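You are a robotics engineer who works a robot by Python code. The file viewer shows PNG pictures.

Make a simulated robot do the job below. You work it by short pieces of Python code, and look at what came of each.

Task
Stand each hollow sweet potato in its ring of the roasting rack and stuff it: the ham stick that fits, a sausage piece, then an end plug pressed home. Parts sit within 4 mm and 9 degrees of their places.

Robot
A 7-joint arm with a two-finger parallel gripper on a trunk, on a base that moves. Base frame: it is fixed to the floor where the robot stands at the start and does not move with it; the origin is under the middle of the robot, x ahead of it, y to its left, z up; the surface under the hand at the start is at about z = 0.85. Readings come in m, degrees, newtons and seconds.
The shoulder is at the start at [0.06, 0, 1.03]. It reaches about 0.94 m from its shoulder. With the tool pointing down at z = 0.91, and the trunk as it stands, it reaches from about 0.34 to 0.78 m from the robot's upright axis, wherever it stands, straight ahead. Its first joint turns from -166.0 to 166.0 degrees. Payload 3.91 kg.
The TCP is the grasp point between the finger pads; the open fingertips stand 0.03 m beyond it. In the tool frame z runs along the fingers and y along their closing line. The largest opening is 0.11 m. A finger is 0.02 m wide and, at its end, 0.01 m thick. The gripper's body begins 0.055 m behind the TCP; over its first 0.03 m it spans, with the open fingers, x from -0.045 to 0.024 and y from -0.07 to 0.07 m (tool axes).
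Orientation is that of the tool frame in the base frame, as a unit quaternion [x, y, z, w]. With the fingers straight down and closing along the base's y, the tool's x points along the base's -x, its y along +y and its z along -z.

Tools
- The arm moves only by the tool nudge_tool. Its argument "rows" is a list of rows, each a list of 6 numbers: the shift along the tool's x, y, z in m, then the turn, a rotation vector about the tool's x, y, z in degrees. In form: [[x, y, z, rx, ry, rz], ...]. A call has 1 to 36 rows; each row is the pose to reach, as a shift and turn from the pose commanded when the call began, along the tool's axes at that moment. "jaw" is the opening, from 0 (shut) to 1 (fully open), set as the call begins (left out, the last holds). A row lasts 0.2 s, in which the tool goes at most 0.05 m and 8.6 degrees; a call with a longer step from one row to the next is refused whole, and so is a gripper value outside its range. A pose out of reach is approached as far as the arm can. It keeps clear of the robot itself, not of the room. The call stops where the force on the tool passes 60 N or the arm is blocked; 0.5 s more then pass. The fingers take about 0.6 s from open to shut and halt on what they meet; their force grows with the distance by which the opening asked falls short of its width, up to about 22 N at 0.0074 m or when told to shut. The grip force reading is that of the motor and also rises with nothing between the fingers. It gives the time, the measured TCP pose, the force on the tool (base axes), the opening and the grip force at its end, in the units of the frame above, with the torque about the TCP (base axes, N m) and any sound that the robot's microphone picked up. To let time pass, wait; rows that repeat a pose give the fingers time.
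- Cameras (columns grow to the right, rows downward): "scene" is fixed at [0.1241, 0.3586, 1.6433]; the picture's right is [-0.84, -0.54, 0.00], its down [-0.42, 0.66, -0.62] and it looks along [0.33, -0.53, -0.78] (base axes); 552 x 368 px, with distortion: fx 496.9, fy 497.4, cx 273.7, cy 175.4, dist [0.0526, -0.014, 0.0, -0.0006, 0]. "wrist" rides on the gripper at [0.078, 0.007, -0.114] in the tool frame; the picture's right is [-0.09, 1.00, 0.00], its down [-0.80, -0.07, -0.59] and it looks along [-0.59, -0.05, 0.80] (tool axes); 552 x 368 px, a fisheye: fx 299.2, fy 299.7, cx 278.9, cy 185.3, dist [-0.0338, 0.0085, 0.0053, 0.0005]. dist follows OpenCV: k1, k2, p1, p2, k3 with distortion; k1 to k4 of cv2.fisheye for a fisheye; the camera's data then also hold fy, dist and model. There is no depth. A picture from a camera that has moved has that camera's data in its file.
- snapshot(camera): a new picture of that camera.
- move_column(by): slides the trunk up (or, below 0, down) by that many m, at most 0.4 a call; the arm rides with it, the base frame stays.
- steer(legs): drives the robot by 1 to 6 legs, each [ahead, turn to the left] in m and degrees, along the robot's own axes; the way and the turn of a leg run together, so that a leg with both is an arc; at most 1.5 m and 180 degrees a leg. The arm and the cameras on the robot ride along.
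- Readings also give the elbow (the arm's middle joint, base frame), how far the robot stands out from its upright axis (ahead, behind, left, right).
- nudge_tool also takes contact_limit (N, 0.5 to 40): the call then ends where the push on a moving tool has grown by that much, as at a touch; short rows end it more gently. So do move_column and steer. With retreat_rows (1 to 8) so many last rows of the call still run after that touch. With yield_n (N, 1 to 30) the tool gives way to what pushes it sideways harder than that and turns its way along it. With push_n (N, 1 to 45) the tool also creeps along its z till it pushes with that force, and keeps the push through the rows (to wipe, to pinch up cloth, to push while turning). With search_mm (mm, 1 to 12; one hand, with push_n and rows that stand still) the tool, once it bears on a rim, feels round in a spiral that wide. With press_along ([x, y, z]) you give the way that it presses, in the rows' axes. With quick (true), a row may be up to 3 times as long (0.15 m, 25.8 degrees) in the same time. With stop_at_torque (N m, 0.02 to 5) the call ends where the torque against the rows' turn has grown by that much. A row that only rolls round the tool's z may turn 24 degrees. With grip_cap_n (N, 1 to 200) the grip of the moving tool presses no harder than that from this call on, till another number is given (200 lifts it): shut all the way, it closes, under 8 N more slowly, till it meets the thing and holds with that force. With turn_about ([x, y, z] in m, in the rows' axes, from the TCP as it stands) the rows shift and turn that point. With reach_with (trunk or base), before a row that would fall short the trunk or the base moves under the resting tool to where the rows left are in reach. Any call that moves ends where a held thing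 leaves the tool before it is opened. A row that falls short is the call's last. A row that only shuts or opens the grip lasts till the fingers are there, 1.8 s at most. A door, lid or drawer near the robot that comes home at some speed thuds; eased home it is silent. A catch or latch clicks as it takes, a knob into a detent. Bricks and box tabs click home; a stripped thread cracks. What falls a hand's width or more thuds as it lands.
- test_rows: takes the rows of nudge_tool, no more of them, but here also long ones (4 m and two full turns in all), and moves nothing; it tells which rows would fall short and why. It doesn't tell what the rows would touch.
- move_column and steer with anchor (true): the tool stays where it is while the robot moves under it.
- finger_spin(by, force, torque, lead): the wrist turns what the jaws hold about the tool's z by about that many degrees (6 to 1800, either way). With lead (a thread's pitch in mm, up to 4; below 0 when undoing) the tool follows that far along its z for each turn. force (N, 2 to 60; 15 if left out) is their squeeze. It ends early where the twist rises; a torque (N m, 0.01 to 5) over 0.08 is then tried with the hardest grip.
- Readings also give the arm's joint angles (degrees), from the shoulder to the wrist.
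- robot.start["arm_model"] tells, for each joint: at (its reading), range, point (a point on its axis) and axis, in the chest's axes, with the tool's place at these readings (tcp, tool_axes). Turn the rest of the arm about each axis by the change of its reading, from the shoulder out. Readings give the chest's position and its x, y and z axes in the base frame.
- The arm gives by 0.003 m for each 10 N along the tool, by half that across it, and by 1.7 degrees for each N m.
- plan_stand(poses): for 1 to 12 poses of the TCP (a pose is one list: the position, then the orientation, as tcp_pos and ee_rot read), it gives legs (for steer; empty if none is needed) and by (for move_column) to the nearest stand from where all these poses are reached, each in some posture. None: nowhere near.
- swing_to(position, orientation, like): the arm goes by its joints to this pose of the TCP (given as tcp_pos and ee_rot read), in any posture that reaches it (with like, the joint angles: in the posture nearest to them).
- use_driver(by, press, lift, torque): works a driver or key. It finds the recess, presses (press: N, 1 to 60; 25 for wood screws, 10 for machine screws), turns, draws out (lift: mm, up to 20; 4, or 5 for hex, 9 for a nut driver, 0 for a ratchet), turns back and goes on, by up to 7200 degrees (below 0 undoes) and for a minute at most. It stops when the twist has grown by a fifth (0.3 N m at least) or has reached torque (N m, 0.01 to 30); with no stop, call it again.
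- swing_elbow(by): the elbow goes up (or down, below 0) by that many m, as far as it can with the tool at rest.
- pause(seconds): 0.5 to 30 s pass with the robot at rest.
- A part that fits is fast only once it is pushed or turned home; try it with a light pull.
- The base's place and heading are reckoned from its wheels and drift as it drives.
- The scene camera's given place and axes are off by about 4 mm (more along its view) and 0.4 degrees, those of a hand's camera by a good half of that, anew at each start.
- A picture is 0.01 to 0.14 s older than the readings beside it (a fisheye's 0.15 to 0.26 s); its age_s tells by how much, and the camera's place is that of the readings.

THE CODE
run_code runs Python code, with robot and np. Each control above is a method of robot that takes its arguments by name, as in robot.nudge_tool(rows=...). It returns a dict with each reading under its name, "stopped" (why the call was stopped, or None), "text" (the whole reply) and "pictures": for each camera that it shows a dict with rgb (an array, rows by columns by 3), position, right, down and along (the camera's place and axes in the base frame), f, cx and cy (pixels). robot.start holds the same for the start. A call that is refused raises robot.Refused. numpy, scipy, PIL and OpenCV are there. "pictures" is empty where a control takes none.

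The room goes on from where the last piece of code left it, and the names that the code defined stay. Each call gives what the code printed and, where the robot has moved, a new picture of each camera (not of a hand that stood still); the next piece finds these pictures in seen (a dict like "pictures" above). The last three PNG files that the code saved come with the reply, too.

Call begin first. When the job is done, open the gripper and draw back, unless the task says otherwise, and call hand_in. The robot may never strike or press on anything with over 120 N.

Request:
begin()

```text
The code runs in /workdir/runs/start0.
clock: 0.0
tcp_pos: [0.3318, -0.2462, 1.1349]
ee_rot: [0.0, 1.0, 0.0, 0.0]
ft_force: [-0.1, 0.2, -0.8]
moment: [0.03, -0.02, -0.02]
opening: 0.1099
grip_force: 0.0
joint angles: [-7.6, -3.9, -47.4, 110.4, -3.1, 72.3, -38.7]
elbow: [0.064, -0.0266, 1.4108]
trunk travel left (down, up): [-0.475, 0.135]
robot x, y, heading: [0.0021, -0.0001, 0.0]
stands out: [0.385, 0.25, 0.258, 0.315]
chest position: [-0.0007, -0.0011, 1.0299]
chest axes: [[1.0, 0.0, 0.0], [0.0, 1.0, 0.0], [0.0, 0.0, 1.0]]
at 0 s; pictures: scene, wrist
```

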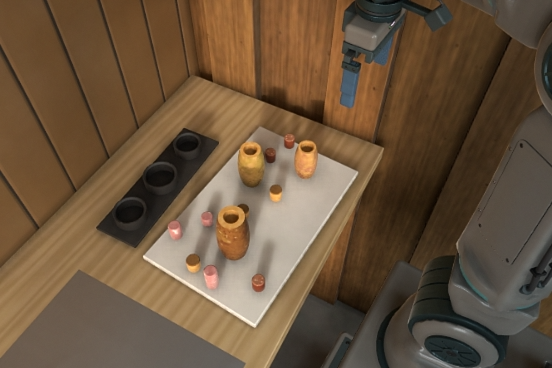

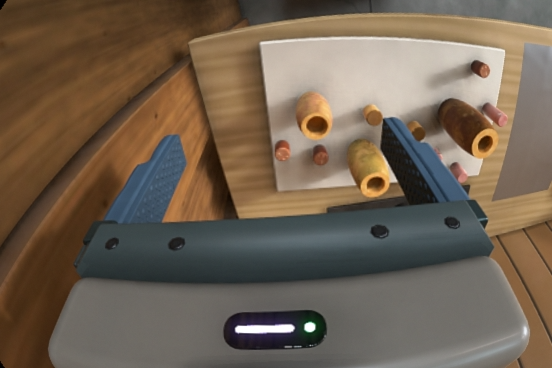

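```python
import numpy as np, cv2
from PIL import Image
print(robot.start.keys())
for k,v in robot.start.items():
    if k!='pictures': print(k, v)
for c,p in robot.start['pictures'].items():
    print(c,{k:v for k,v in p.items() if k!='rgb'})
def big(rgb,name,box=None,s=3):
    im=Image.fromarray(np.asarray(rgb).astype(np.uint8))
    if box: im=im.crop(box)
    im=im.resize((im.width*s,im.height*s),Image.BICUBIC); im.save(name)
big(robot.start['pictures']['scene']['rgb'],'a.png',(80,110,380,340),4)
big(robot.start['pictures']['wrist']['rgb'],'b.png',(240,20,540,230),4)
```

```text
dict_keys(['stopped', 'text', 'clock', 'tcp_pos', 'ee_rot', 'ft_force', 'moment', 'opening', 'grip_force', 'joint angles', 'elbow', 'trunk travel left (down, up)', 'robot x, y, heading', 'stands out', 'chest position', 'chest axes', 'pictures', 'arm_model'])
stopped None
text clock: 0.0
tcp_pos: [0.3318, -0.2462, 1.1349]
ee_rot: [0.0, 1.0, 0.0, 0.0]
ft_force: [-0.1, 0.2, -0.8]
moment: [0.03, -0.02, -0.02]
opening: 0.1099
grip_force: 0.0
joint angles: [-7.6, -3.9, -47.4, 110.4, -3.1, 72.3, -38.7]
elbow: [0.064, -0.0266, 1.4108]
trunk travel left (down, up): [-0.475, 0.135]
robot x, y, heading: [0.0021, -0.0001, 0.0]
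stands out: [0.385, 0.25, 0.258, 0.315]
chest position: [-0.0007, -0.0011, 1.0299]
chest axes: [[1.0, 0.0, 0.0], [0.0, 1.0, 0.0], [0.0, 0.0, 1.0]]
clock 0.0
tcp_pos [0.3318, -0.2462, 1.1349]
ee_rot [0.0, 1.0, 0.0, 0.0]
ft_force [-0.1, 0.2, -0.8]
moment [0.03, -0.02, -0.02]
opening 0.1099
grip_force 0.0
joint angles [-7.6, -3.9, -47.4, 110.4, -3.1, 72.3, -38.7]
elbow [0.064, -0.0266, 1.4108]
trunk travel left (down, up) [-0.475, 0.135]
robot x, y, heading [0.0021, -0.0001, 0.0]
stands out [0.385, 0.25, 0.258, 0.315]
chest position [-0.0007, -0.0011, 1.0299]
chest axes [[1.0, 0.0, 0.0], [0.0, 1.0, 0.0], [0.0, 0.0, 1.0]]
arm_model {'at': [-7.62, -3.93, -47.38, 110.4, -3.05, 72.27, -38.72], 'range': [[-164.0, 164.0], [-84.0, 118.0], [-147.0, 147.0], [2.0, 147.0], [-164.0, 164.0], [-115.0, 115.0], [-172.0, 172.0]], 'point': [[0.06, 0.0, -0.1599], [0.06, 0.0, 0.0001], [0.0522, -0.001, 0.1138], [0.0632, -0.0276, 0.3809], [0.1541, -0.1032, 0.3828], [0.3308, -0.2451, 0.3104], [0.3308, -0.2452, 0.2404]], 'axis': [[0.0, 0.0, -1.0], [-0.1327, 0.9912, 0.0], [-0.0679, -0.0091, 0.9976], [0.6378, 0.7686, 0.0504], [0.7428, -0.5964, -0.3043], [0.626, 0.7798, -0.0003], [0.0, -0.0003, -1.0]], 'slides': [False, False, False, False, False, False, False], 'tcp': [0.3308, -0.2452, 0.1054], 'tool_axes': [[-1.0, 0.0006, 0.0], [0.0006, 1.0, -0.0003], [0.0, -0.0003, -1.0]]}
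scene {'position': array([0.1241, 0.3586, 1.6433]), 'right': array([-0.8436, -0.5369,  0.    ]), 'down': array([-0.4197,  0.6594, -0.6238]), 'along': array([ 0.3349, -0.5262, -0.7816]), 'f': 496.9, 'cx': 273.7, 'cy': 175.4, 'fy': 497.4, 'dist': array([ 0.0526, -0.014 ,  0.    , -0.0006,  0.    ]), 'model': 'radial', 'age_s': 0.075}
wrist {'position': array([ 0.2531, -0.2388,  1.2476]), 'right': array([8.860e-02, 9.961e-01, 1.000e-04]), 'down': array([ 0.8004, -0.0713,  0.5953]), 'along': array([ 0.5929, -0.0527, -0.8035]), 'f': 299.2, 'cx': 278.9, 'cy': 185.3, 'fy': 299.7, 'dist': array([-0.0338,  0.0085,  0.0053,  0.0005]), 'model': 'fisheye', 'age_s': 0.197}
at 0 s; pictures: a.png, b.png
```

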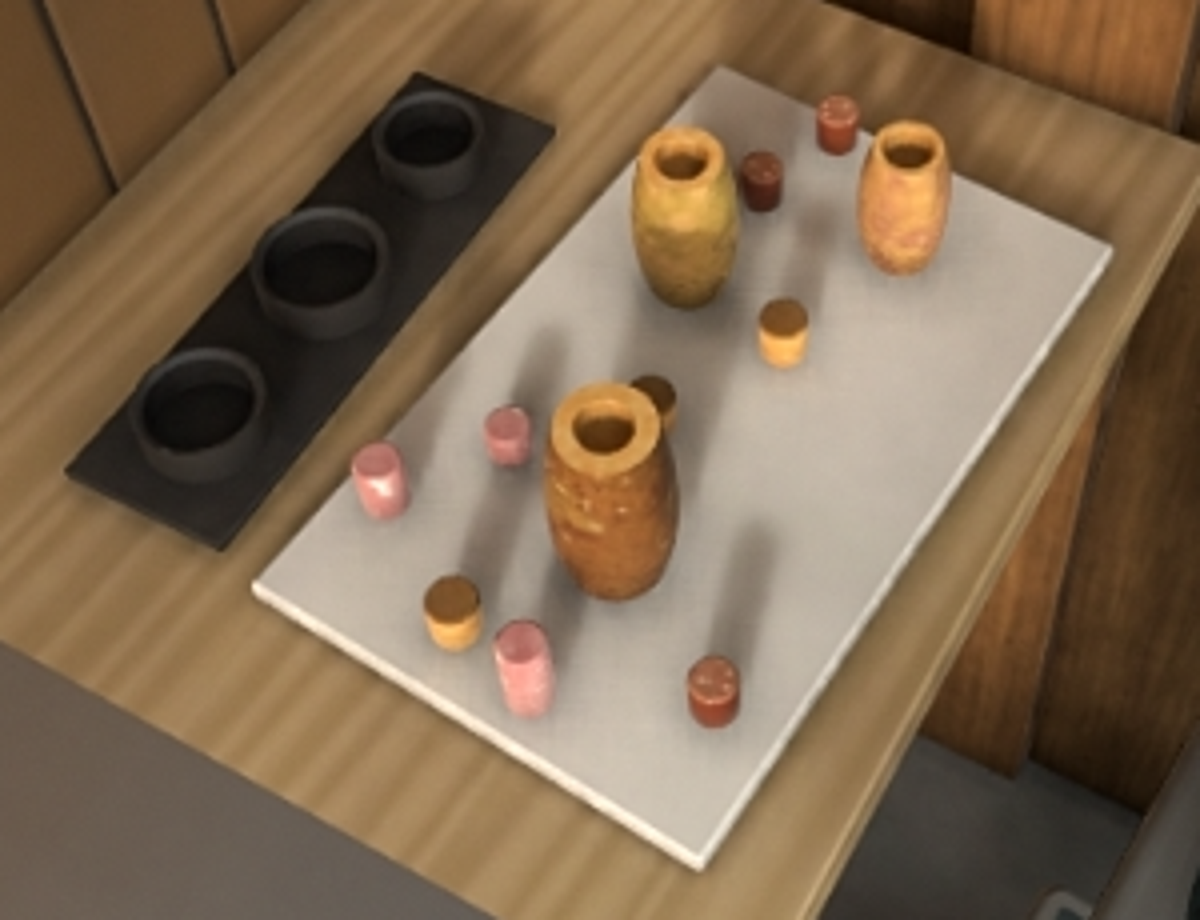

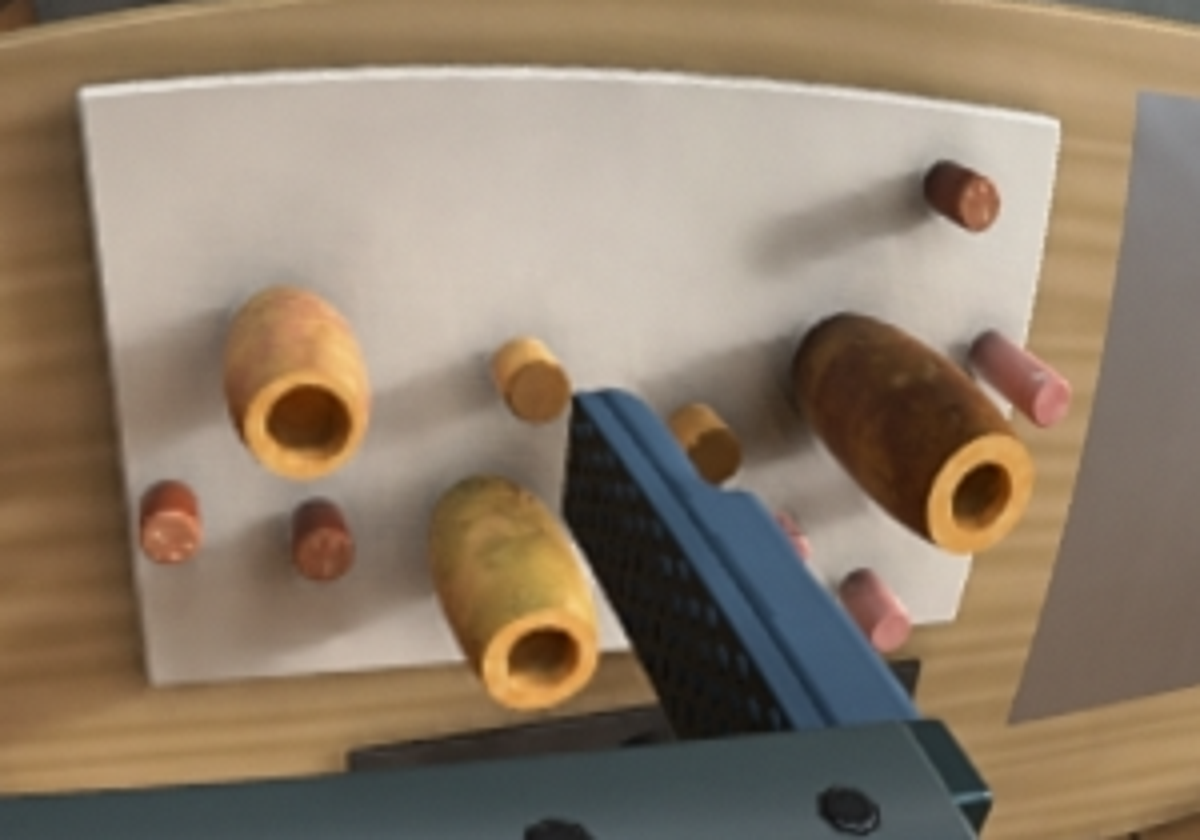

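```python
from scipy.spatial.transform import Rotation as Rot
from scipy.optimize import least_squares
import pickle
def camR(p): 
    M=np.array([p['right'],p['down'],p['along']],float)
    U,S,Vt=np.linalg.svd(M); return U@Vt
def proj(p,X):
    X=np.atleast_2d(np.array(X,float)); c=(X-np.array(p['position']))@camR(p).T
    d=np.array(p['dist'])
    if p['model']=='fisheye':
        r=np.hypot(c[:,0],c[:,1]); th=np.arctan2(r,c[:,2])
        td=th*(1+d[0]*th**2+d[1]*th**4+d[2]*th**6+d[3]*th**8)
        x=c[:,0]/np.maximum(r,1e-12)*td; y=c[:,1]/np.maximum(r,1e-12)*td
    else:
        a=c[:,0]/c[:,2]; b=c[:,1]/c[:,2]; r2=a*a+b*b
        k=1+d[0]*r2+d[1]*r2**2+d[4]*r2**3
        x=a*k+2*d[2]*a*b+d[3]*(r2+2*a*a); y=b*k+d[2]*(r2+2*b*b)+2*d[3]*a*b
    return np.stack([p['f']*x+p['cx'],p['fy']*y+p['cy']],1)
def ray(p,uv):
    uv=np.atleast_2d(np.array(uv,float)); d=np.array(p['dist'])
    x=(uv[:,0]-p['cx'])/p['f']; y=(uv[:,1]-p['cy'])/p['fy']
    if p['model']=='fisheye':
        td=np.hypot(x,y); th=td.copy()
        for i in range(20): th=td/(1+d[0]*th**2+d[1]*th**4+d[2]*th**6+d[3]*th**8)
        c=np.stack([x/np.maximum(td,1e-12)*np.sin(th),y/np.maximum(td,1e-12)*np.sin(th),np.cos(th)],1)
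    else:
        K=np.array([[p['f'],0,p['cx']],[0,p['fy'],p['cy']],[0,0,1]])
        n=cv2.undistortPoints(uv.reshape(-1,1,2),K,d).reshape(-1,2)
        c=np.c_[n,np.ones(len(n))]; c/=np.linalg.norm(c,axis=1)[:,None]
    return c@camR(p)
def onz(p,uv,z):
    r=ray(p,uv); o=np.array(p['position']); return o+r*((z-o[2])/r[:,2])[:,None]
def tri(obs):
    A=np.zeros((3,3)); b=np.zeros(3)
    for p,uv in obs:
        r=ray(p,uv)[0]; M=np.eye(3)-np.outer(r,r); A+=M; b+=M@np.array(p['position'])
    X=np.linalg.solve(A,b)
    return X,[np.round(proj(p,X)[0]-np.array(uv),1) for p,uv in obs]
np.set_printoptions(precision=4,suppress=True,linewidth=150)
S0=robot.start['pictures']['scene']; W0=robot.start['pictures']['wrist']
def s0(x,y): return (80+(x+.5)/4-.5,110+(y+.5)/4-.5)
def w0(x,y): return (240+(x+.5)/4-.5,20+(y+.5)/4-.5)
pts={'potS':((908,148),(304,424)),'potM':((682,156),(539,658)),'potL':((604,427),(981,492)),
'sausA':((838,108),(171,537)),'sausB':((762,165),(324,554)),'sausC':((714,676),(979,203)),
'plugA':((784,316),(538,391)),'plugB':((652,394),(714,456)),'plugC':((452,597),None),
'hamL':((522,639),(1051,402)),'hamM':((377,459),(890,630)),'hamS':((507,421),None),
'c1':((1111,247),(81,93)),'c2':((702,860),(1058,122)),'c3':((721,66),(151,684)),'c4':((253,585),(953,620))}
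for k,(a,b) in pts.items():
    if b: print(k,*tri([(S0,s0(*a)),(W0,w0(*b))]))
    else: print(k,onz(S0,s0(*a),0.89))
for a in [(428,128),(320,262),(198,402)]: print(onz(S0,s0(*a),0.88))
```

```text
potS [ 0.4075 -0.2096  0.9348] [array([1.7, 1.6]), array([0. , 3.9])]
potM [ 0.4876 -0.136   0.9496] [array([1.5, 2. ]), array([-0.4,  3.5])]
potL [0.4232 0.0133 0.9644] [array([2.1, 2.1]), array([-0.2,  3.7])]
sausA [ 0.4721 -0.2536  0.8849] [array([1.5, 1.8]), array([-0.2,  3.4])]
sausB [ 0.484  -0.1994  0.8847] [array([1.6, 1.9]), array([-0.2,  3.5])]
sausC [0.3467 0.0495 0.8875] [array([2.5, 1.7]), array([0.2, 3.3])]
plugA [ 0.4225 -0.1239  0.8869] [array([1.9, 1.7]), array([0. , 3.6])]
plugB [ 0.4498 -0.0528  0.8873] [array([1.9, 1.8]), array([-0.1,  3.3])]
plugC [[0.4658 0.0792 0.89  ]]
hamL [0.4155 0.0874 0.9099] [array([2.1, 1.9]), array([-0.1,  3. ])]
hamM [0.5298 0.0459 0.8945] [array([1.7, 2.1]), array([-0.3,  2.8])]
hamS [[ 0.501  -0.0052  0.89  ]]
c1 [ 0.3171 -0.2677  0.8613] [array([2.2, 1. ]), array([0.9, 3.4])]
c2 [0.3147 0.1082 0.8601] [array([2.3, 1.4]), array([0.2, 2.6])]
c3 [ 0.557  -0.2689  0.8565] [array([0.9, 1.5]), array([-0.3,  2.3])]
c4 [0.5529 0.1117 0.8598] [array([1.6, 1.9]), array([-0.2,  2.3])]
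[[ 0.6515 -0.1339  0.88  ]]
[[ 0.6402 -0.0358  0.88  ]]
[[0.633  0.0579 0.88  ]]
at 0 s; pictures: none, as the robot has not moved
```

```python
for n,a in dict(backright=(191,75),frontright=(383,148),backleft=(0,266),frontleft=(270,366)).items(): print(n,onz(S0,a,0.85))
cur={'r':robot.start}
def pose():
    r=cur['r']; return np.array(r['tcp_pos'],float),Rot.from_quat(r['ee_rot'])
def show(r):
    print('t',r['clock'],'tcp',r['tcp_pos'],'rpy',np.round((Rot.from_quat(r['ee_rot'])*Rot.from_quat([0,1,0,0]).inv()).as_euler('xyz',degrees=True),1),'F',r['ft_force'],'M',r.get('moment'),'open',r['opening'],'grip',r['grip_force'],'stop',r['stopped'], [l for l in r['text'].split('\n') if 'sound' in l.lower() or 'hear' in l.lower() or 'short' in l.lower()])
DOWN=Rot.from_quat([0,1,0,0])
def ori(yaw=0,pitch=0,roll=0):
    # pitch>0: fingers lean back toward the robot (camera looks more steeply down)
    return Rot.from_euler('z',yaw,degrees=True)*Rot.from_euler('y',pitch,degrees=True)*Rot.from_euler('x',roll,degrees=True)*DOWN
def rows_to(P,R=None,step=0.025,astep=6,hold=1,ease=True):
    p,r=pose()
    if R is None: R=r
    d=r.inv().apply(np.array(P,float)-p); rv=(r.inv()*R).as_rotvec(degrees=True)
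    n=max(1,int(np.ceil(max(np.linalg.norm(d)/step,np.linalg.norm(rv)/astep))))
    if ease and n>2:
        n=min(int(np.ceil(n*1.3)),36-hold)
        t=np.arange(1,n+1)/n; s=0.5*t+0.5*(1-np.cos(np.pi*t))/2
    else: s=np.arange(1,n+1)/n
    rows=[list(map(float,np.r_[d*k,rv*k])) for k in s]
    return rows+[rows[-1]]*hold
def go(P,R=None,step=0.025,astep=6,hold=1,quiet=False,ease=True,**kw):
    r=robot.nudge_tool(rows=rows_to(P,R,step,astep,hold,ease),**kw); cur['r']=r
    if not quiet or r['stopped']: show(r)
    return r
def wait(s=0.5):
    r=robot.pause(seconds=s); cur['r']=r; return r
views=[]
def snap(cam='wrist',keep=True):
    r=robot.snapshot(camera=cam); p=dict(r['pictures'][cam])
    p['tcp']=np.array(r.get('tcp_pos',cur['r']['tcp_pos'])); p['q']=np.array(r.get('ee_rot',cur['r']['ee_rot']))
    if keep and cam=='wrist': views.append(p)
    return p
print(ori(0,20).apply([0,0,1]))
p=snap(); print(robot.snapshot(camera='wrist')['text'])
r=go([0.36,-0.08,1.10],ori(0,15)); wait(); p=snap(); big(p['rgb'],'a.png',None,2)
print(r['text'])
```

```text
backright [[ 0.8001 -0.3303  0.85  ]]
frontright [[ 0.3076 -0.3635  0.85  ]]
backleft [[0.7605 0.2546 0.85  ]]
frontleft [[0.2654 0.1472 0.85  ]]
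[-0.342   0.     -0.9397]
taken
t 2.7 tcp [0.3598, -0.079, 1.1006] rpy [-0.4 14.8 -0. ] F [0.8, 0.3, 0.2] M [0.02, 0.03, -0.01] open 0.1099 grip 0.0 stop None []
clock: 2.7
tcp_pos: [0.3598, -0.079, 1.1006]
ee_rot: [0.0, 0.992, -0.003, -0.129]
ft_force: [0.8, 0.3, 0.2]
moment: [0.02, 0.03, -0.01]
opening: 0.1099
grip_force: 0.0
joint angles: [-18.0, -2.0, -29.8, 116.4, -4.2, 79.8, -10.3]
elbow: [0.0859, -0.0117, 1.4111]
joints allow a turn about the tool's z of: [180.0, -160.0]
trunk travel left (down, up): [-0.475, 0.135]
robot x, y, heading: [0.0021, -0.0001, 0.0]
stands out: [0.465, 0.25, 0.258, 0.258]
chest position: [-0.0006, -0.001, 1.0299]
chest axes: [[1.0, 0.0, -0.0002], [0.0, 1.0, -0.0001], [0.0002, 0.0001, 1.0]]
at 3 s; pictures: scene, wrist, a.png
```

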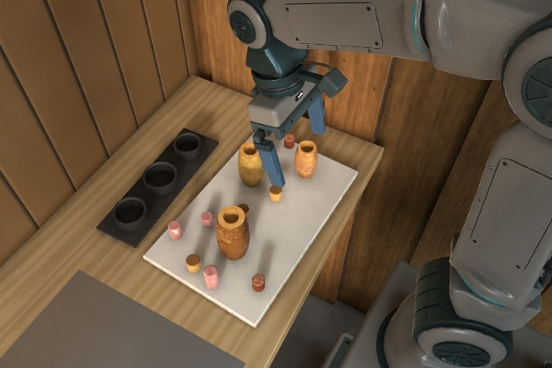

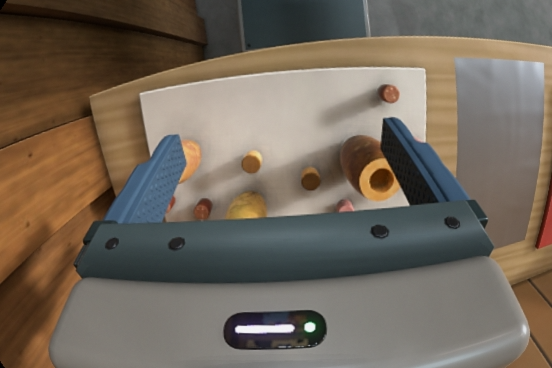

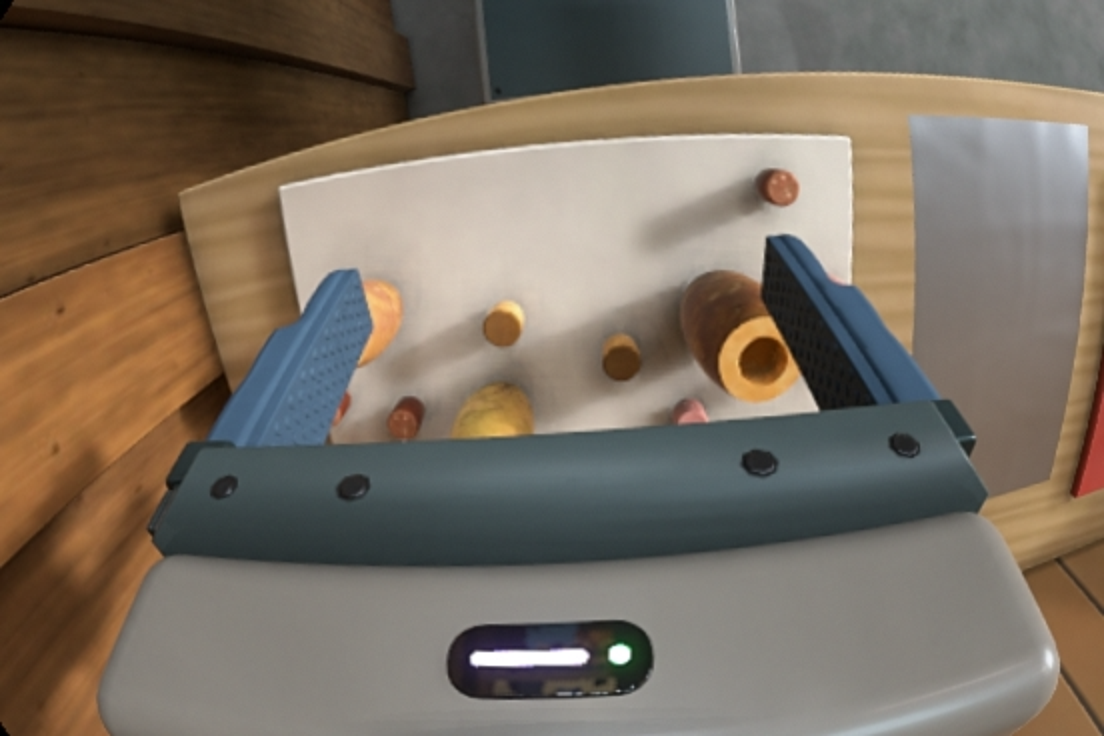

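```python
def mosaic(ps,name,s=1,cols=2,box=None):
    ims=[np.asarray(p['rgb']).astype(np.uint8) for p in ps]
    if box: ims=[i[box[1]:box[3],box[0]:box[2]] for i in ims]
    ims=[cv2.resize(i,None,fx=s,fy=s,interpolation=cv2.INTER_CUBIC) for i in ims]
    while len(ims)%cols: ims.append(np.zeros_like(ims[0]))
    Image.fromarray(np.vstack([np.hstack(ims[i:i+cols]) for i in range(0,len(ims),cols)])).save(name)
n0=len(views)
for P,R in [([0.47,-0.17,1.06],ori(0,0)),([0.47,-0.07,1.06],ori(0,0)),([0.47,0.04,1.06],ori(0,0)),([0.60,0.04,1.03],ori(0,0)),([0.62,-0.04,1.02],ori(0,0)),([0.62,-0.13,1.02],ori(0,0))]:
    go(P,R); wait(); snap()
mosaic(views[n0:],'a.png',s=1.6,box=(0,0,552,240))
```

```text
t 5.3 tcp [0.4694, -0.1689, 1.0596] rpy [ 0.5 -0.   0.2] F [-0.2, -0.1, -0.1] M [-0.01, -0.01, 0.01] open 0.1099 grip 0.1 stop None []
t 7.4 tcp [0.4719, -0.0704, 1.0611] rpy [ 0.2  0.1 -0.5] F [0.1, -0.2, 1.1] M [0.0, -0.05, -0.05] open 0.1099 grip 0.0 stop None []
t 9.7 tcp [0.4684, 0.0393, 1.0577] rpy [-0.7  0.1  0.1] F [0.6, 0.7, -0.6] M [0.0, -0.01, -0.01] open 0.1099 grip 0.0 stop None []
t 12.6 tcp [0.5991, 0.0443, 1.0285] rpy [0. 0. 0.] F [0.0, 0.4, -0.6] M [0.0, 0.01, 0.0] open 0.1099 grip 0.1 stop None []
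t 14.8 tcp [0.6221, -0.0415, 1.0185] rpy [0. 0. 0.] F [-0.7, 0.3, -0.6] M [0.01, -0.02, -0.03] open 0.1099 grip 0.1 stop None []
t 17.1 tcp [0.6194, -0.1316, 1.0204] rpy [0. 0. 0.] F [-0.3, -0.1, 0.1] M [-0.02, -0.03, 0.03] open 0.1099 grip 0.0 stop None []
at 18 s; pictures: scene, wrist, a.png
```

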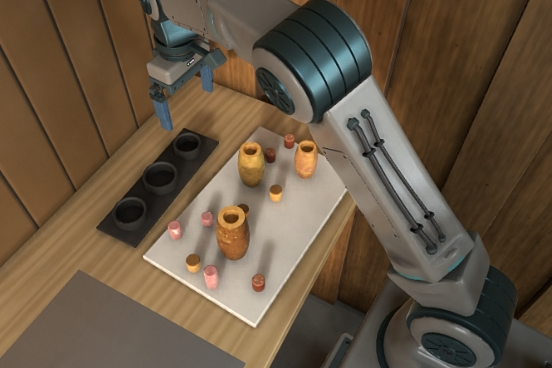

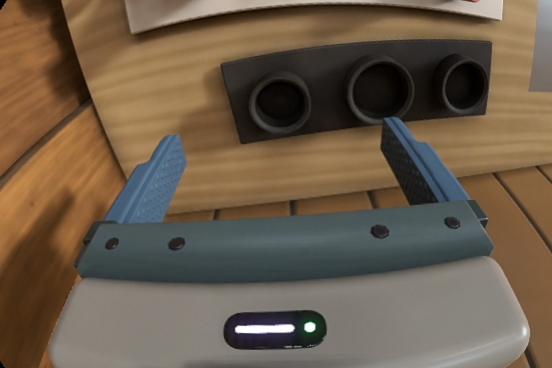

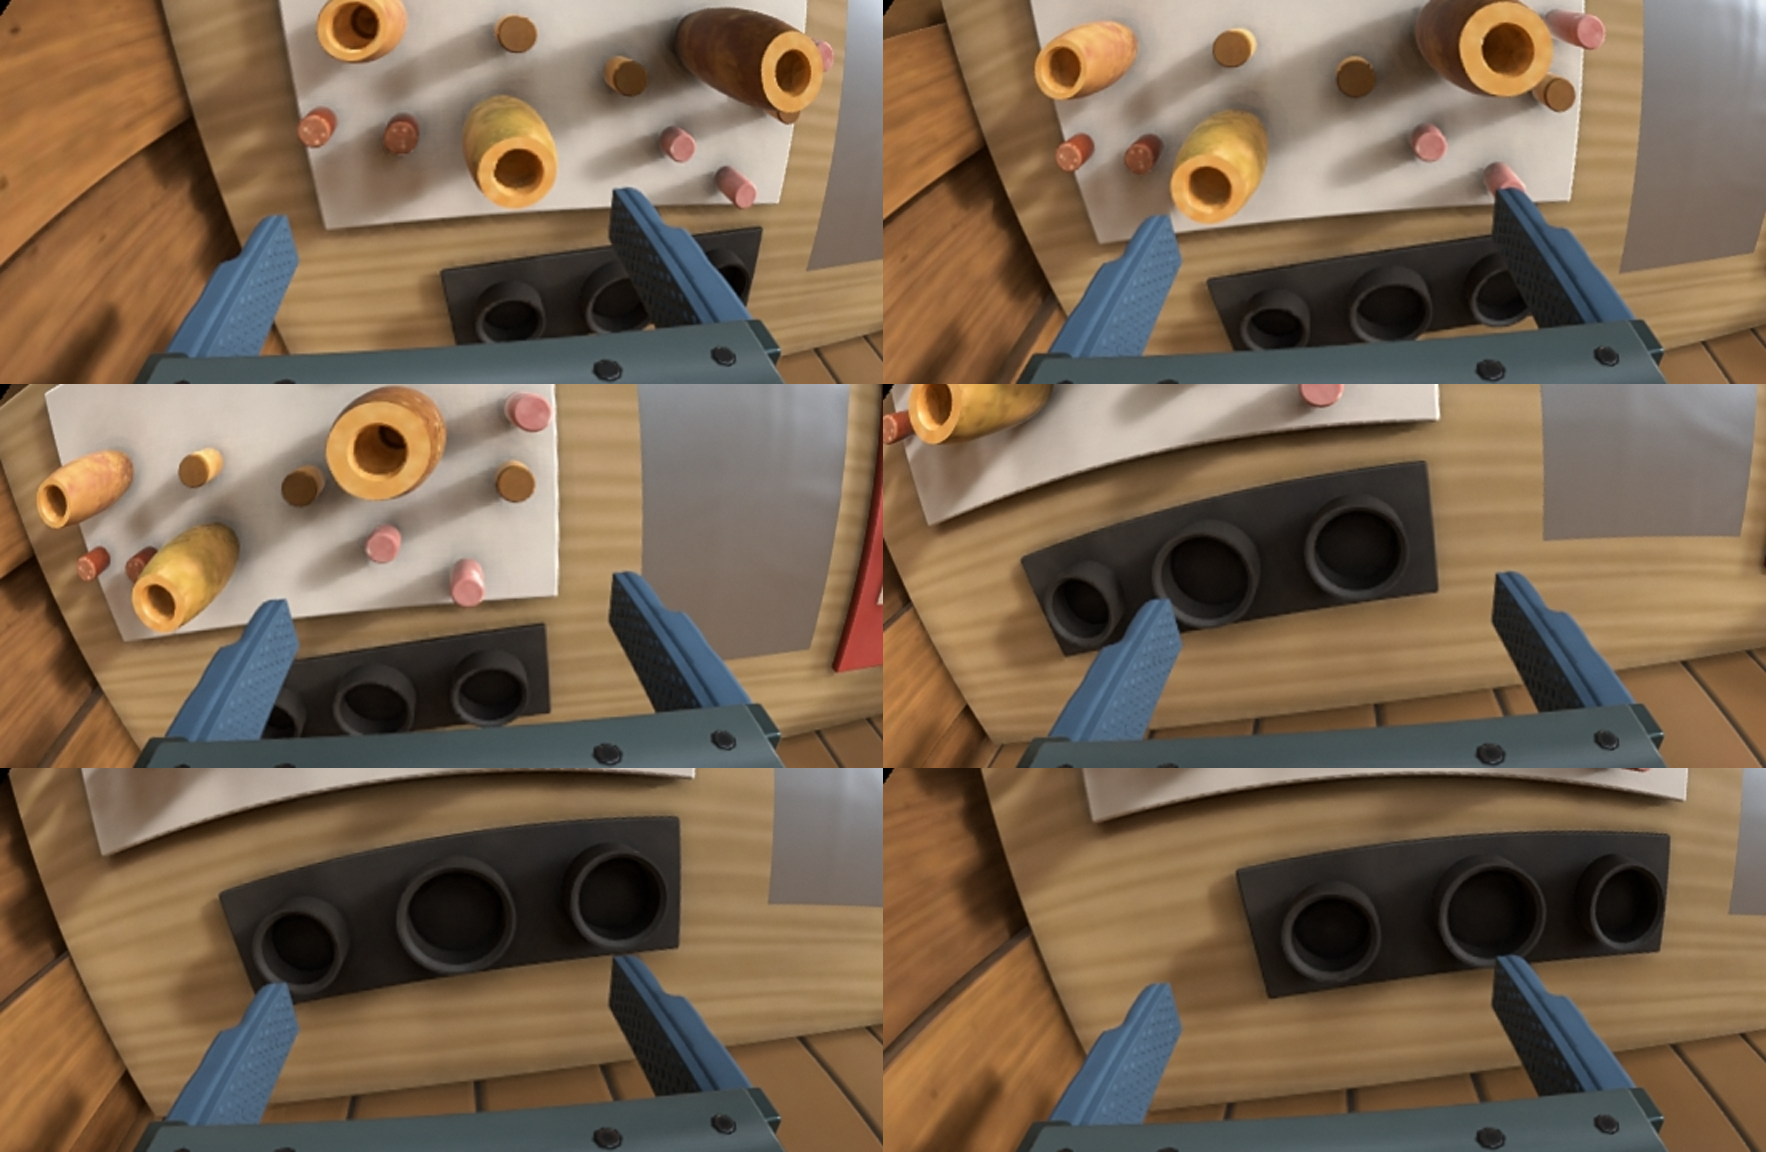

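```python
n0=len(views)
for P,R in [([0.62,-0.04,1.06],ori(60,0)),([0.50,-0.07,1.08],ori(90,0)),([0.45,0.08,1.08],ori(90,0)),([0.45,0.0,1.08],ori(0,0)),([0.45,-0.05,1.08],ori(-80,0)),([0.45,-0.20,1.08],ori(-80,0)),([0.62,-0.06,1.06],ori(-70,0)),([0.42,-0.09,1.08],ori(0,0))]:
    go(P,R,astep=7.5); wait(); snap()
mosaic(views[n0:],'a.png',s=1.6,box=(0,0,552,240))
```

```text
t 20.2 tcp [0.6201, -0.0387, 1.0607] rpy [ 0.2  0.  59.9] F [0.3, -0.3, -0.5] M [0.01, 0.0, -0.01] open 0.1099 grip 0.0 stop None []
t 23.0 tcp [0.4997, -0.0701, 1.0808] rpy [-0.2  0.2 90.3] F [-0.9, -0.3, -0.1] M [0.01, -0.02, -0.01] open 0.1099 grip 0.1 stop None []
t 25.8 tcp [0.4505, 0.0792, 1.0796] rpy [-0.2 -0.2 90.2] F [-0.8, -0.6, 0.1] M [0.01, 0.0, -0.01] open 0.1099 grip 0.0 stop None []
t 30.1 tcp [0.4493, 0.0, 1.0794] rpy [0.2 0.5 0. ] F [0.5, 0.0, 0.2] M [0.01, -0.02, 0.02] open 0.1099 grip 0.1 stop None []
t 33.9 tcp [0.4501, -0.0505, 1.0811] rpy [  0.2  -0.3 -80. ] F [0.3, 1.7, -0.7] M [-0.01, -0.02, 0.0] open 0.1099 grip 0.0 stop None []
t 36.5 tcp [0.4478, -0.2002, 1.0804] rpy [  0.    0.3 -80.2] F [-0.1, -0.1, -0.4] M [-0.01, -0.01, -0.01] open 0.1099 grip 0.1 stop None []
t 39.8 tcp [0.6209, -0.0598, 1.0583] rpy [ -0.4  -0.3 -70. ] F [0.0, 0.2, 0.1] M [-0.02, 0.01, -0.01] open 0.1099 grip 0.2 stop None []
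t 43.3 tcp [0.4198, -0.0903, 1.079] rpy [ 0.  -0.1  0. ] F [0.1, -0.4, 0.1] M [-0.02, -0.02, -0.01] open 0.1099 grip 0.1 stop None []
at 44 s; pictures: scene, wrist, a.png
```

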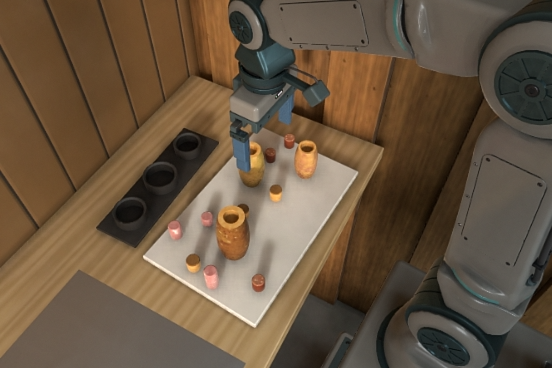

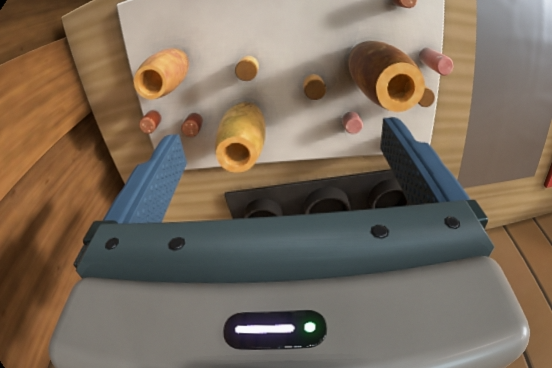

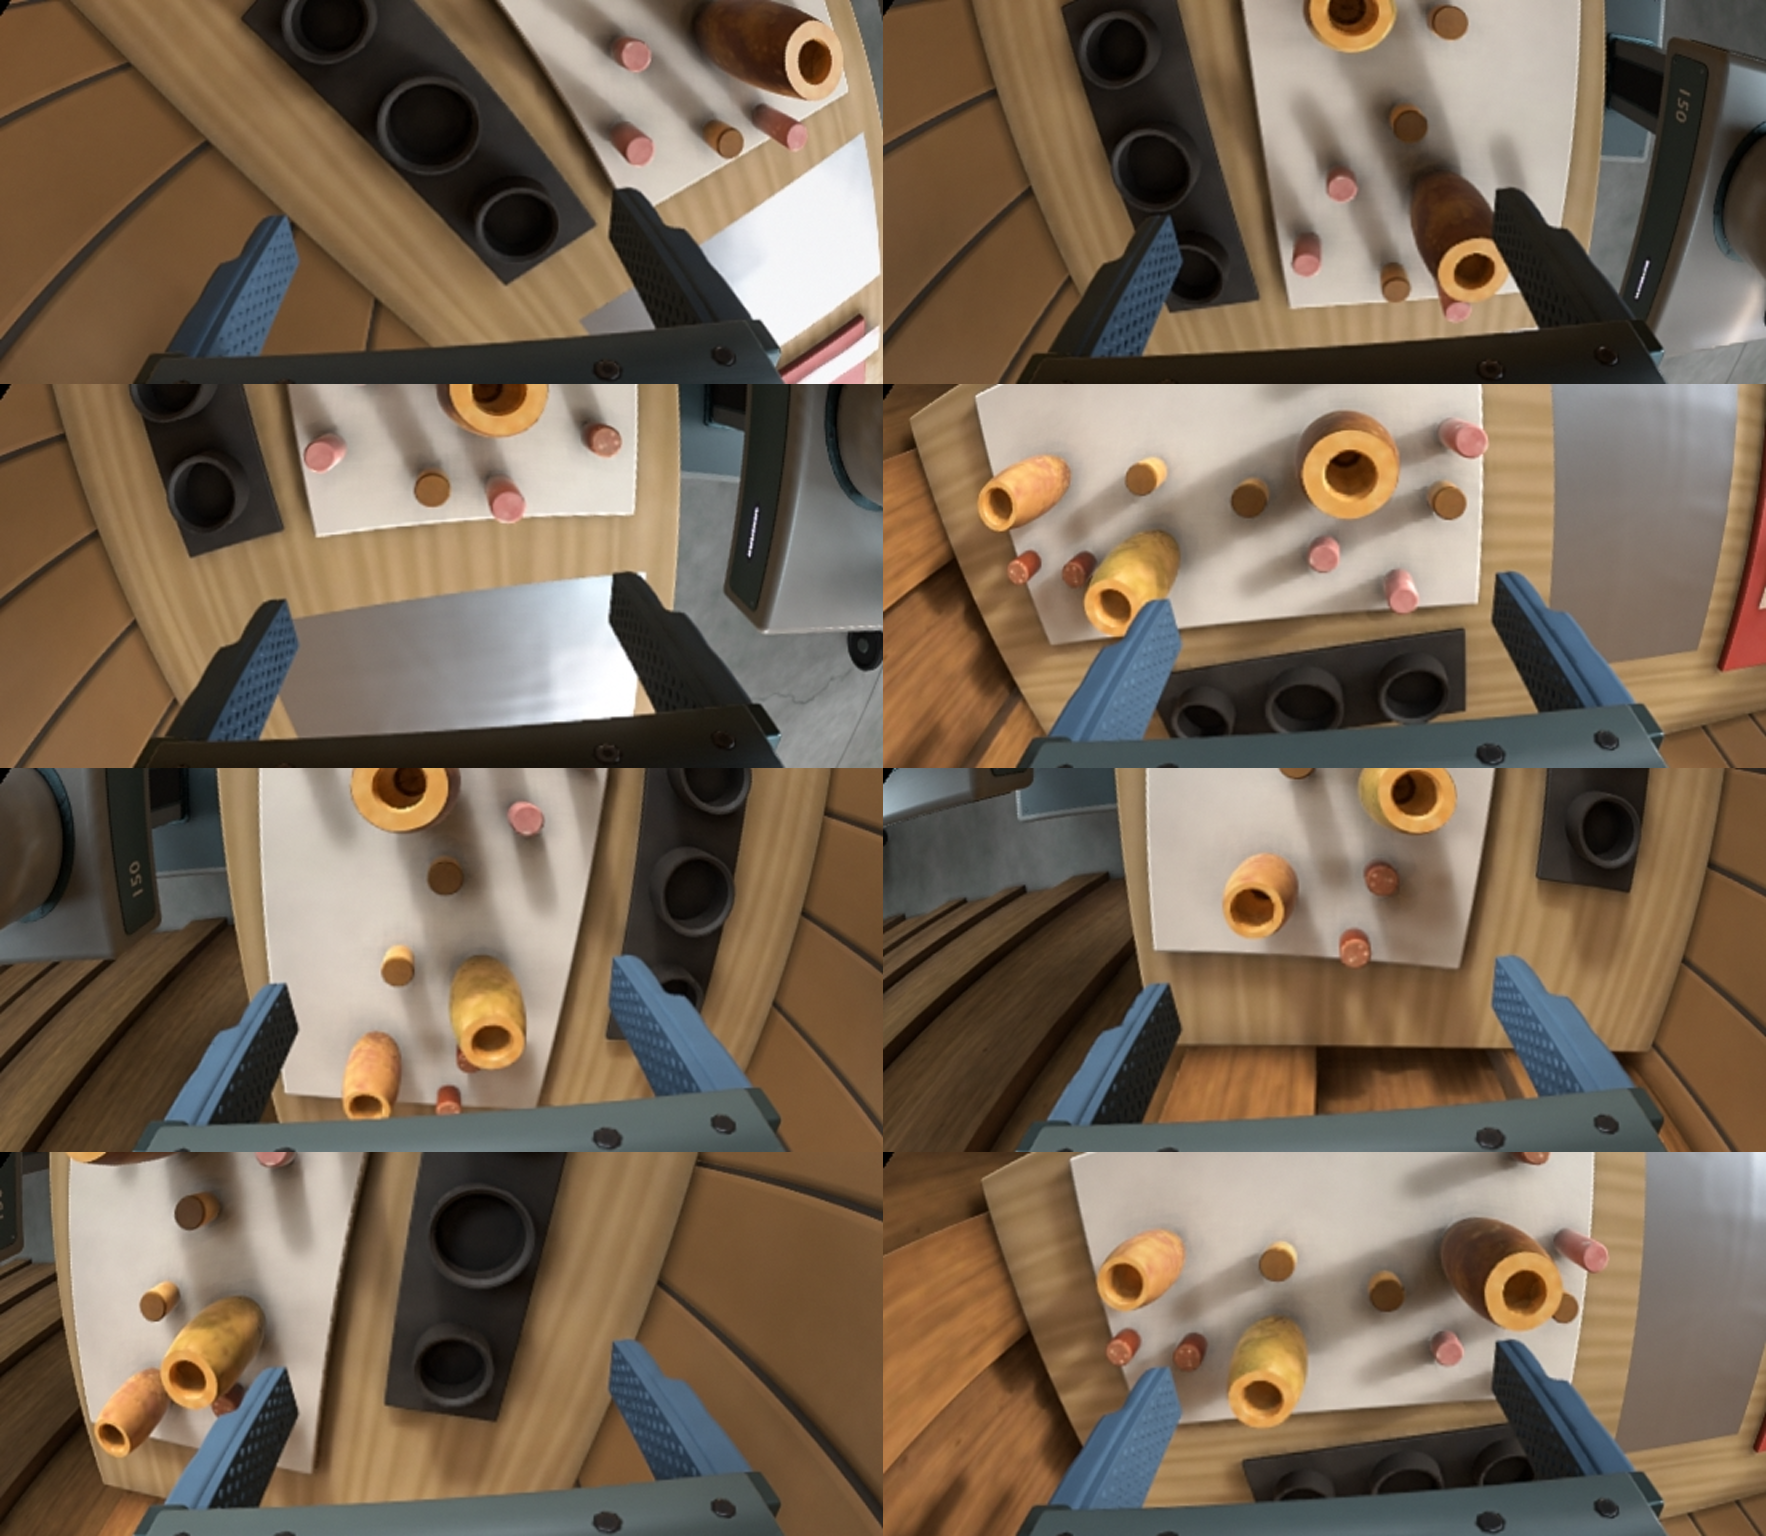

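```python
picks={
2:dict(plugA=(517,34),plugB=(630,79),potM=(517,171),potL=(792,71),sausA=(314,130),sausB=(401,136),hamS=(680,146),hamM=(742,193),c3=(326,229),c4=(778,203),r1=(441,270),r2=(762,227)),
3:dict(plugA=(1231,49),plugB=(1356,78),potS=(1065,66),potM=(1209,186),potL=(1505,48),sausA=(1072,154),sausB=(1140,157),hamS=(1430,144),hamL=(1590,32),plugC=(1558,94),c3=(1099,243),c4=(1569,200),r1=(1208,280)),
4:dict(plugA=(195,470),plugB=(299,487),potS=(55,502),potM=(160,600),potL=(380,450),sausA=(89,567),hamS=(382,546),hamM=(467,590),hamL=(531,411),plugC=(516,482),c1=(46,394),c3=(124,640),c4=(557,595),r2=(545,624)),
5:dict(c3=(930,525),c4=(1438,419),r1=(1021,558),r2=(1426,461),r3=(1065,657),r4=(1438,591),ringS=(1081,603),ringL=(1204,580),ringM=(1356,550)),
6:dict(c3=(103,855),r1=(219,894),r2=(679,817),r4=(679,947),ringS=(297,950),ringL=(456,920),ringM=(620,900)),
7:dict(c3=(1094,822),c4=(1686,799),r1=(1237,871),r2=(1669,834),r3=(1270,997),r4=(1661,950),ringS=(1331,937),ringL=(1492,914),ringM=(1627,906)),
8:dict(hamS=(635,55),hamM=(639,151),plugC=(730,143),hamL=(794,135),potL=(814,59),ringL=(427,125),ringM=(516,225),r2=(595,222),r4=(507,284)),
9:dict(plugA=(1450,22),plugB=(1410,126),hamS=(1342,187),hamM=(1306,263),plugC=(1395,289),potL=(1472,270),c4=(1290,308),r2=(1259,299),ringS=(1113,50),ringL=(1151,171)),
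10:dict(hamM=(320,455),plugC=(432,490),hamL=(507,506),sausC=(605,440),c4=(317,536),c2=(635,513),r2=(283,530),r4=(190,557),ringM=(201,495)),
11:dict(plugA=(1142,479),plugB=(1248,499),potS=(998,502),potL=(1350,474),sausA=(1021,570),hamS=(1323,555),hamM=(1404,598),hamL=(1471,440),plugC=(1449,502),c1=(977,397),c3=(1052,645),c4=(1478,603),r2=(1464,629)),
12:dict(plugB=(445,877),plugA=(397,971),hamS=(527,819),potM=(493,1041),c1=(285,1093)),
13:dict(potS=(1254,908),sausB=(1381,880),sausA=(1355,951),potM=(1417,795),c1=(1154,949),c3=(1458,968),r1=(1537,877),r3=(1631,892)),
14:dict(plugB=(190,1212),plugA=(154,1306),potM=(190,1378),potS=(114,1435),ringL=(481,1237),ringS=(452,1371),r1=(385,1404),r3=(496,1420),c3=(312,1473)),
15:dict(plugA=(1276,1265),plugB=(1387,1294),potS=(1125,1282),potM=(1261,1396),potL=(1523,1293),sausA=(1121,1351),sausB=(1188,1355),hamS=(1448,1351),hamL=(1594,1256),c1=(1071,1159))}
obs=[]
for v,d in picks.items():
    for k,(x,y) in d.items(): obs.append((v,k,np.array([((x%883)+.5)/1.6-.5,((y%384)+.5)/1.6-.5])))
for k,(a,b) in pts.items():
    if b: obs.append((0,k,np.array(w0(*b))))
    obs.append((-1,k,np.array(s0(*a))))
for k,a in dict(ringS=(428,128),ringL=(320,262),ringM=(198,402),r1=(555,127),r2=(222,543),r3=(417,73),r4=(66,469)).items(): obs.append((-1,k,np.array(s0(*a))))
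names=sorted({o[1] for o in obs})
def corr(p,c):
    q=dict(p); R=camR(p); R2=Rot.from_rotvec(c[3:6]).as_matrix()@R
    q['position']=np.array(p['position'])+R.T@c[:3]; q['right'],q['down'],q['along']=R2
    return q
def getv(v): return S0 if v<0 else views[v]
X0={k:tri([(getv(v),uv) for v,kk,uv in obs if kk==k])[0] for k in names}
def res(x):
    cw=x[:6]; cs=x[6:12]; P=dict(zip(names,x[12:].reshape(-1,3)))
    cams={v:corr(getv(v),cs if v<0 else cw) for v in {o[0] for o in obs}}
    r=[proj(cams[v],P[k])[0]-uv for v,k,uv in obs]
    return np.r_[np.ravel(r),cw[:3]/0.003*.5,cw[3:]/0.005*.5,cs[:3]/0.005*.5,cs[3:]/0.008*.5]
sol=least_squares(res,np.r_[np.zeros(12),np.ravel([X0[k] for k in names])],loss='soft_l1',x_scale=0.001)
CW=sol.x[:6];CS=sol.x[6:12]; PT=dict(zip(names,sol.x[12:].reshape(-1,3)))
print(CW[:3],np.degrees(CW[3:]),CS[:3],np.degrees(CS[3:]))
rr=sol.fun[:-12].reshape(-1,2); print('rms',rr.std())
for v in sorted({o[0] for o in obs}): 
    m=[o[0]==v for o in obs]; print(v,rr[m].mean(0),rr[m].std(0))
for k in names: print(k,PT[k])
```

```text
[-0.0006  0.0047 -0.0002] [-0.0944 -0.0031 -0.0078] [ 0.0041  0.0033 -0.0021] [-0.0389 -0.0944  0.0105]
rms 0.6506055110706429
-1 [0.0055 0.0249] [0.1989 0.6017]
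0 [ 0.0106 -0.3393] [0.251  0.4066]
2 [0.1608 1.1298] [0.5576 0.4832]
3 [ 0.6847 -0.0218] [0.6111 0.4524]
4 [0.0879 0.1533] [0.451  0.3733]
5 [0.0043 0.9423] [0.4978 1.3743]
6 [-0.2134 -0.0193] [0.4892 0.3333]
7 [ 0.0008 -0.7804] [0.2918 0.5704]
8 [-0.2812  0.1816] [0.6059 0.7143]
9 [ 0.239  -0.0603] [0.3682 0.36  ]
10 [ 0.1103 -0.3293] [0.3951 0.3148]
11 [-0.7692 -0.1724] [0.4891 0.592 ]
12 [-0.5916  0.3504] [0.714  0.4618]
13 [-0.4181 -0.1015] [0.4873 0.3017]
14 [ 0.4428 -0.4739] [0.3194 0.4395]
15 [-0.0724 -0.002 ] [0.4014 0.6015]
c1 [ 0.316  -0.2692  0.8617]
c2 [0.3121 0.1083 0.8621]
c3 [ 0.5532 -0.2689  0.8616]
c4 [0.5508 0.1102 0.8622]
hamL [0.414  0.087  0.9098]
hamM [0.5275 0.045  0.8947]
hamS [ 0.4969 -0.0086  0.8803]
plugA [ 0.4208 -0.1248  0.8883]
plugB [ 0.4481 -0.0538  0.8882]
plugC [0.46   0.0789 0.8879]
potL [0.4219 0.0118 0.966 ]
potM [ 0.4848 -0.1367  0.951 ]
potS [ 0.4051 -0.2099  0.9371]
r1 [ 0.6033 -0.186   0.8575]
r2 [0.578  0.1024 0.857 ]
r3 [ 0.6908 -0.1774  0.8601]
r4 [0.6654 0.1097 0.8601]
ringL [ 0.6354 -0.0383  0.8791]
ringM [0.6272 0.0568 0.8791]
ringS [ 0.6432 -0.1332  0.8805]
sausA [ 0.4695 -0.2539  0.8842]
sausB [ 0.4805 -0.1996  0.8874]
sausC [0.3452 0.0491 0.888 ]
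at 44 s; pictures: none, as the robot has not moved
```

```python
from scipy.ndimage import map_coordinates, gaussian_filter
def W(p): return corr(p,CW)
def Sc(p): return corr(p,CS)
def samp(rgb,uv):
    rgb=np.asarray(rgb,float)
    return np.stack([map_coordinates(rgb[...,c],[uv[:,1],uv[:,0]],order=3,mode='constant') for c in range(3)],1)
def ortho(p,C,half=0.025,n=200,gain=1,grid=None):
    # picture on the level plane through C; right = -y, up = +x
    t=(np.arange(n)+.5)/n*2*half-half
    u,v=np.meshgrid(t,t)
    X=np.c_[C[0]-v.ravel(),C[1]-u.ravel(),np.full(n*n,C[2])]
    uv=proj(p,X).astype(np.float32).reshape(n,n,2)
    im=cv2.remap(np.asarray(p['rgb']).astype(np.uint8),uv[...,0],uv[...,1],cv2.INTER_CUBIC)
    im=np.clip(im.astype(float)*gain,0,255).astype(np.uint8)
    if grid:
        for r in grid: cv2.circle(im,(int((n/2-.5)*16),int((n/2-.5)*16)),int(r/half*n/2*16),(0,255,255),1,cv2.LINE_AA,4)
    return im
def tile(rows,name):
    m=max(len(r) for r in rows)
    Image.fromarray(np.vstack([np.hstack(r+[np.zeros_like(r[0])]*(m-len(r))) for r in rows])).save(name)
rows=[]
for k in ['hamS','hamM','hamL','sausA','sausB','sausC','plugA','plugB','plugC']:
    vs=[v for v,kk,uv in obs if kk==k and v>=0][:9]
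    rows.append([ortho(W(views[v]),PT[k],0.02,160,grid=[0.01]) for v in vs])
tile(rows,'a.png')
rows=[]
for k in ['potS','potM','potL','ringS','ringM','ringL']:
    vs=[v for v,kk,uv in obs if kk==k and v>=0][:8]
    rows.append([ortho(W(views[v]),PT[k],0.04,220,gain=3 if 'ring' in k else 1,grid=[0.01,0.02] if 'pot' in k else [0.02,0.03]) for v in vs])
tile(rows,'b.png')
```

```text
at 44 s; pictures: a.png, b.png
```

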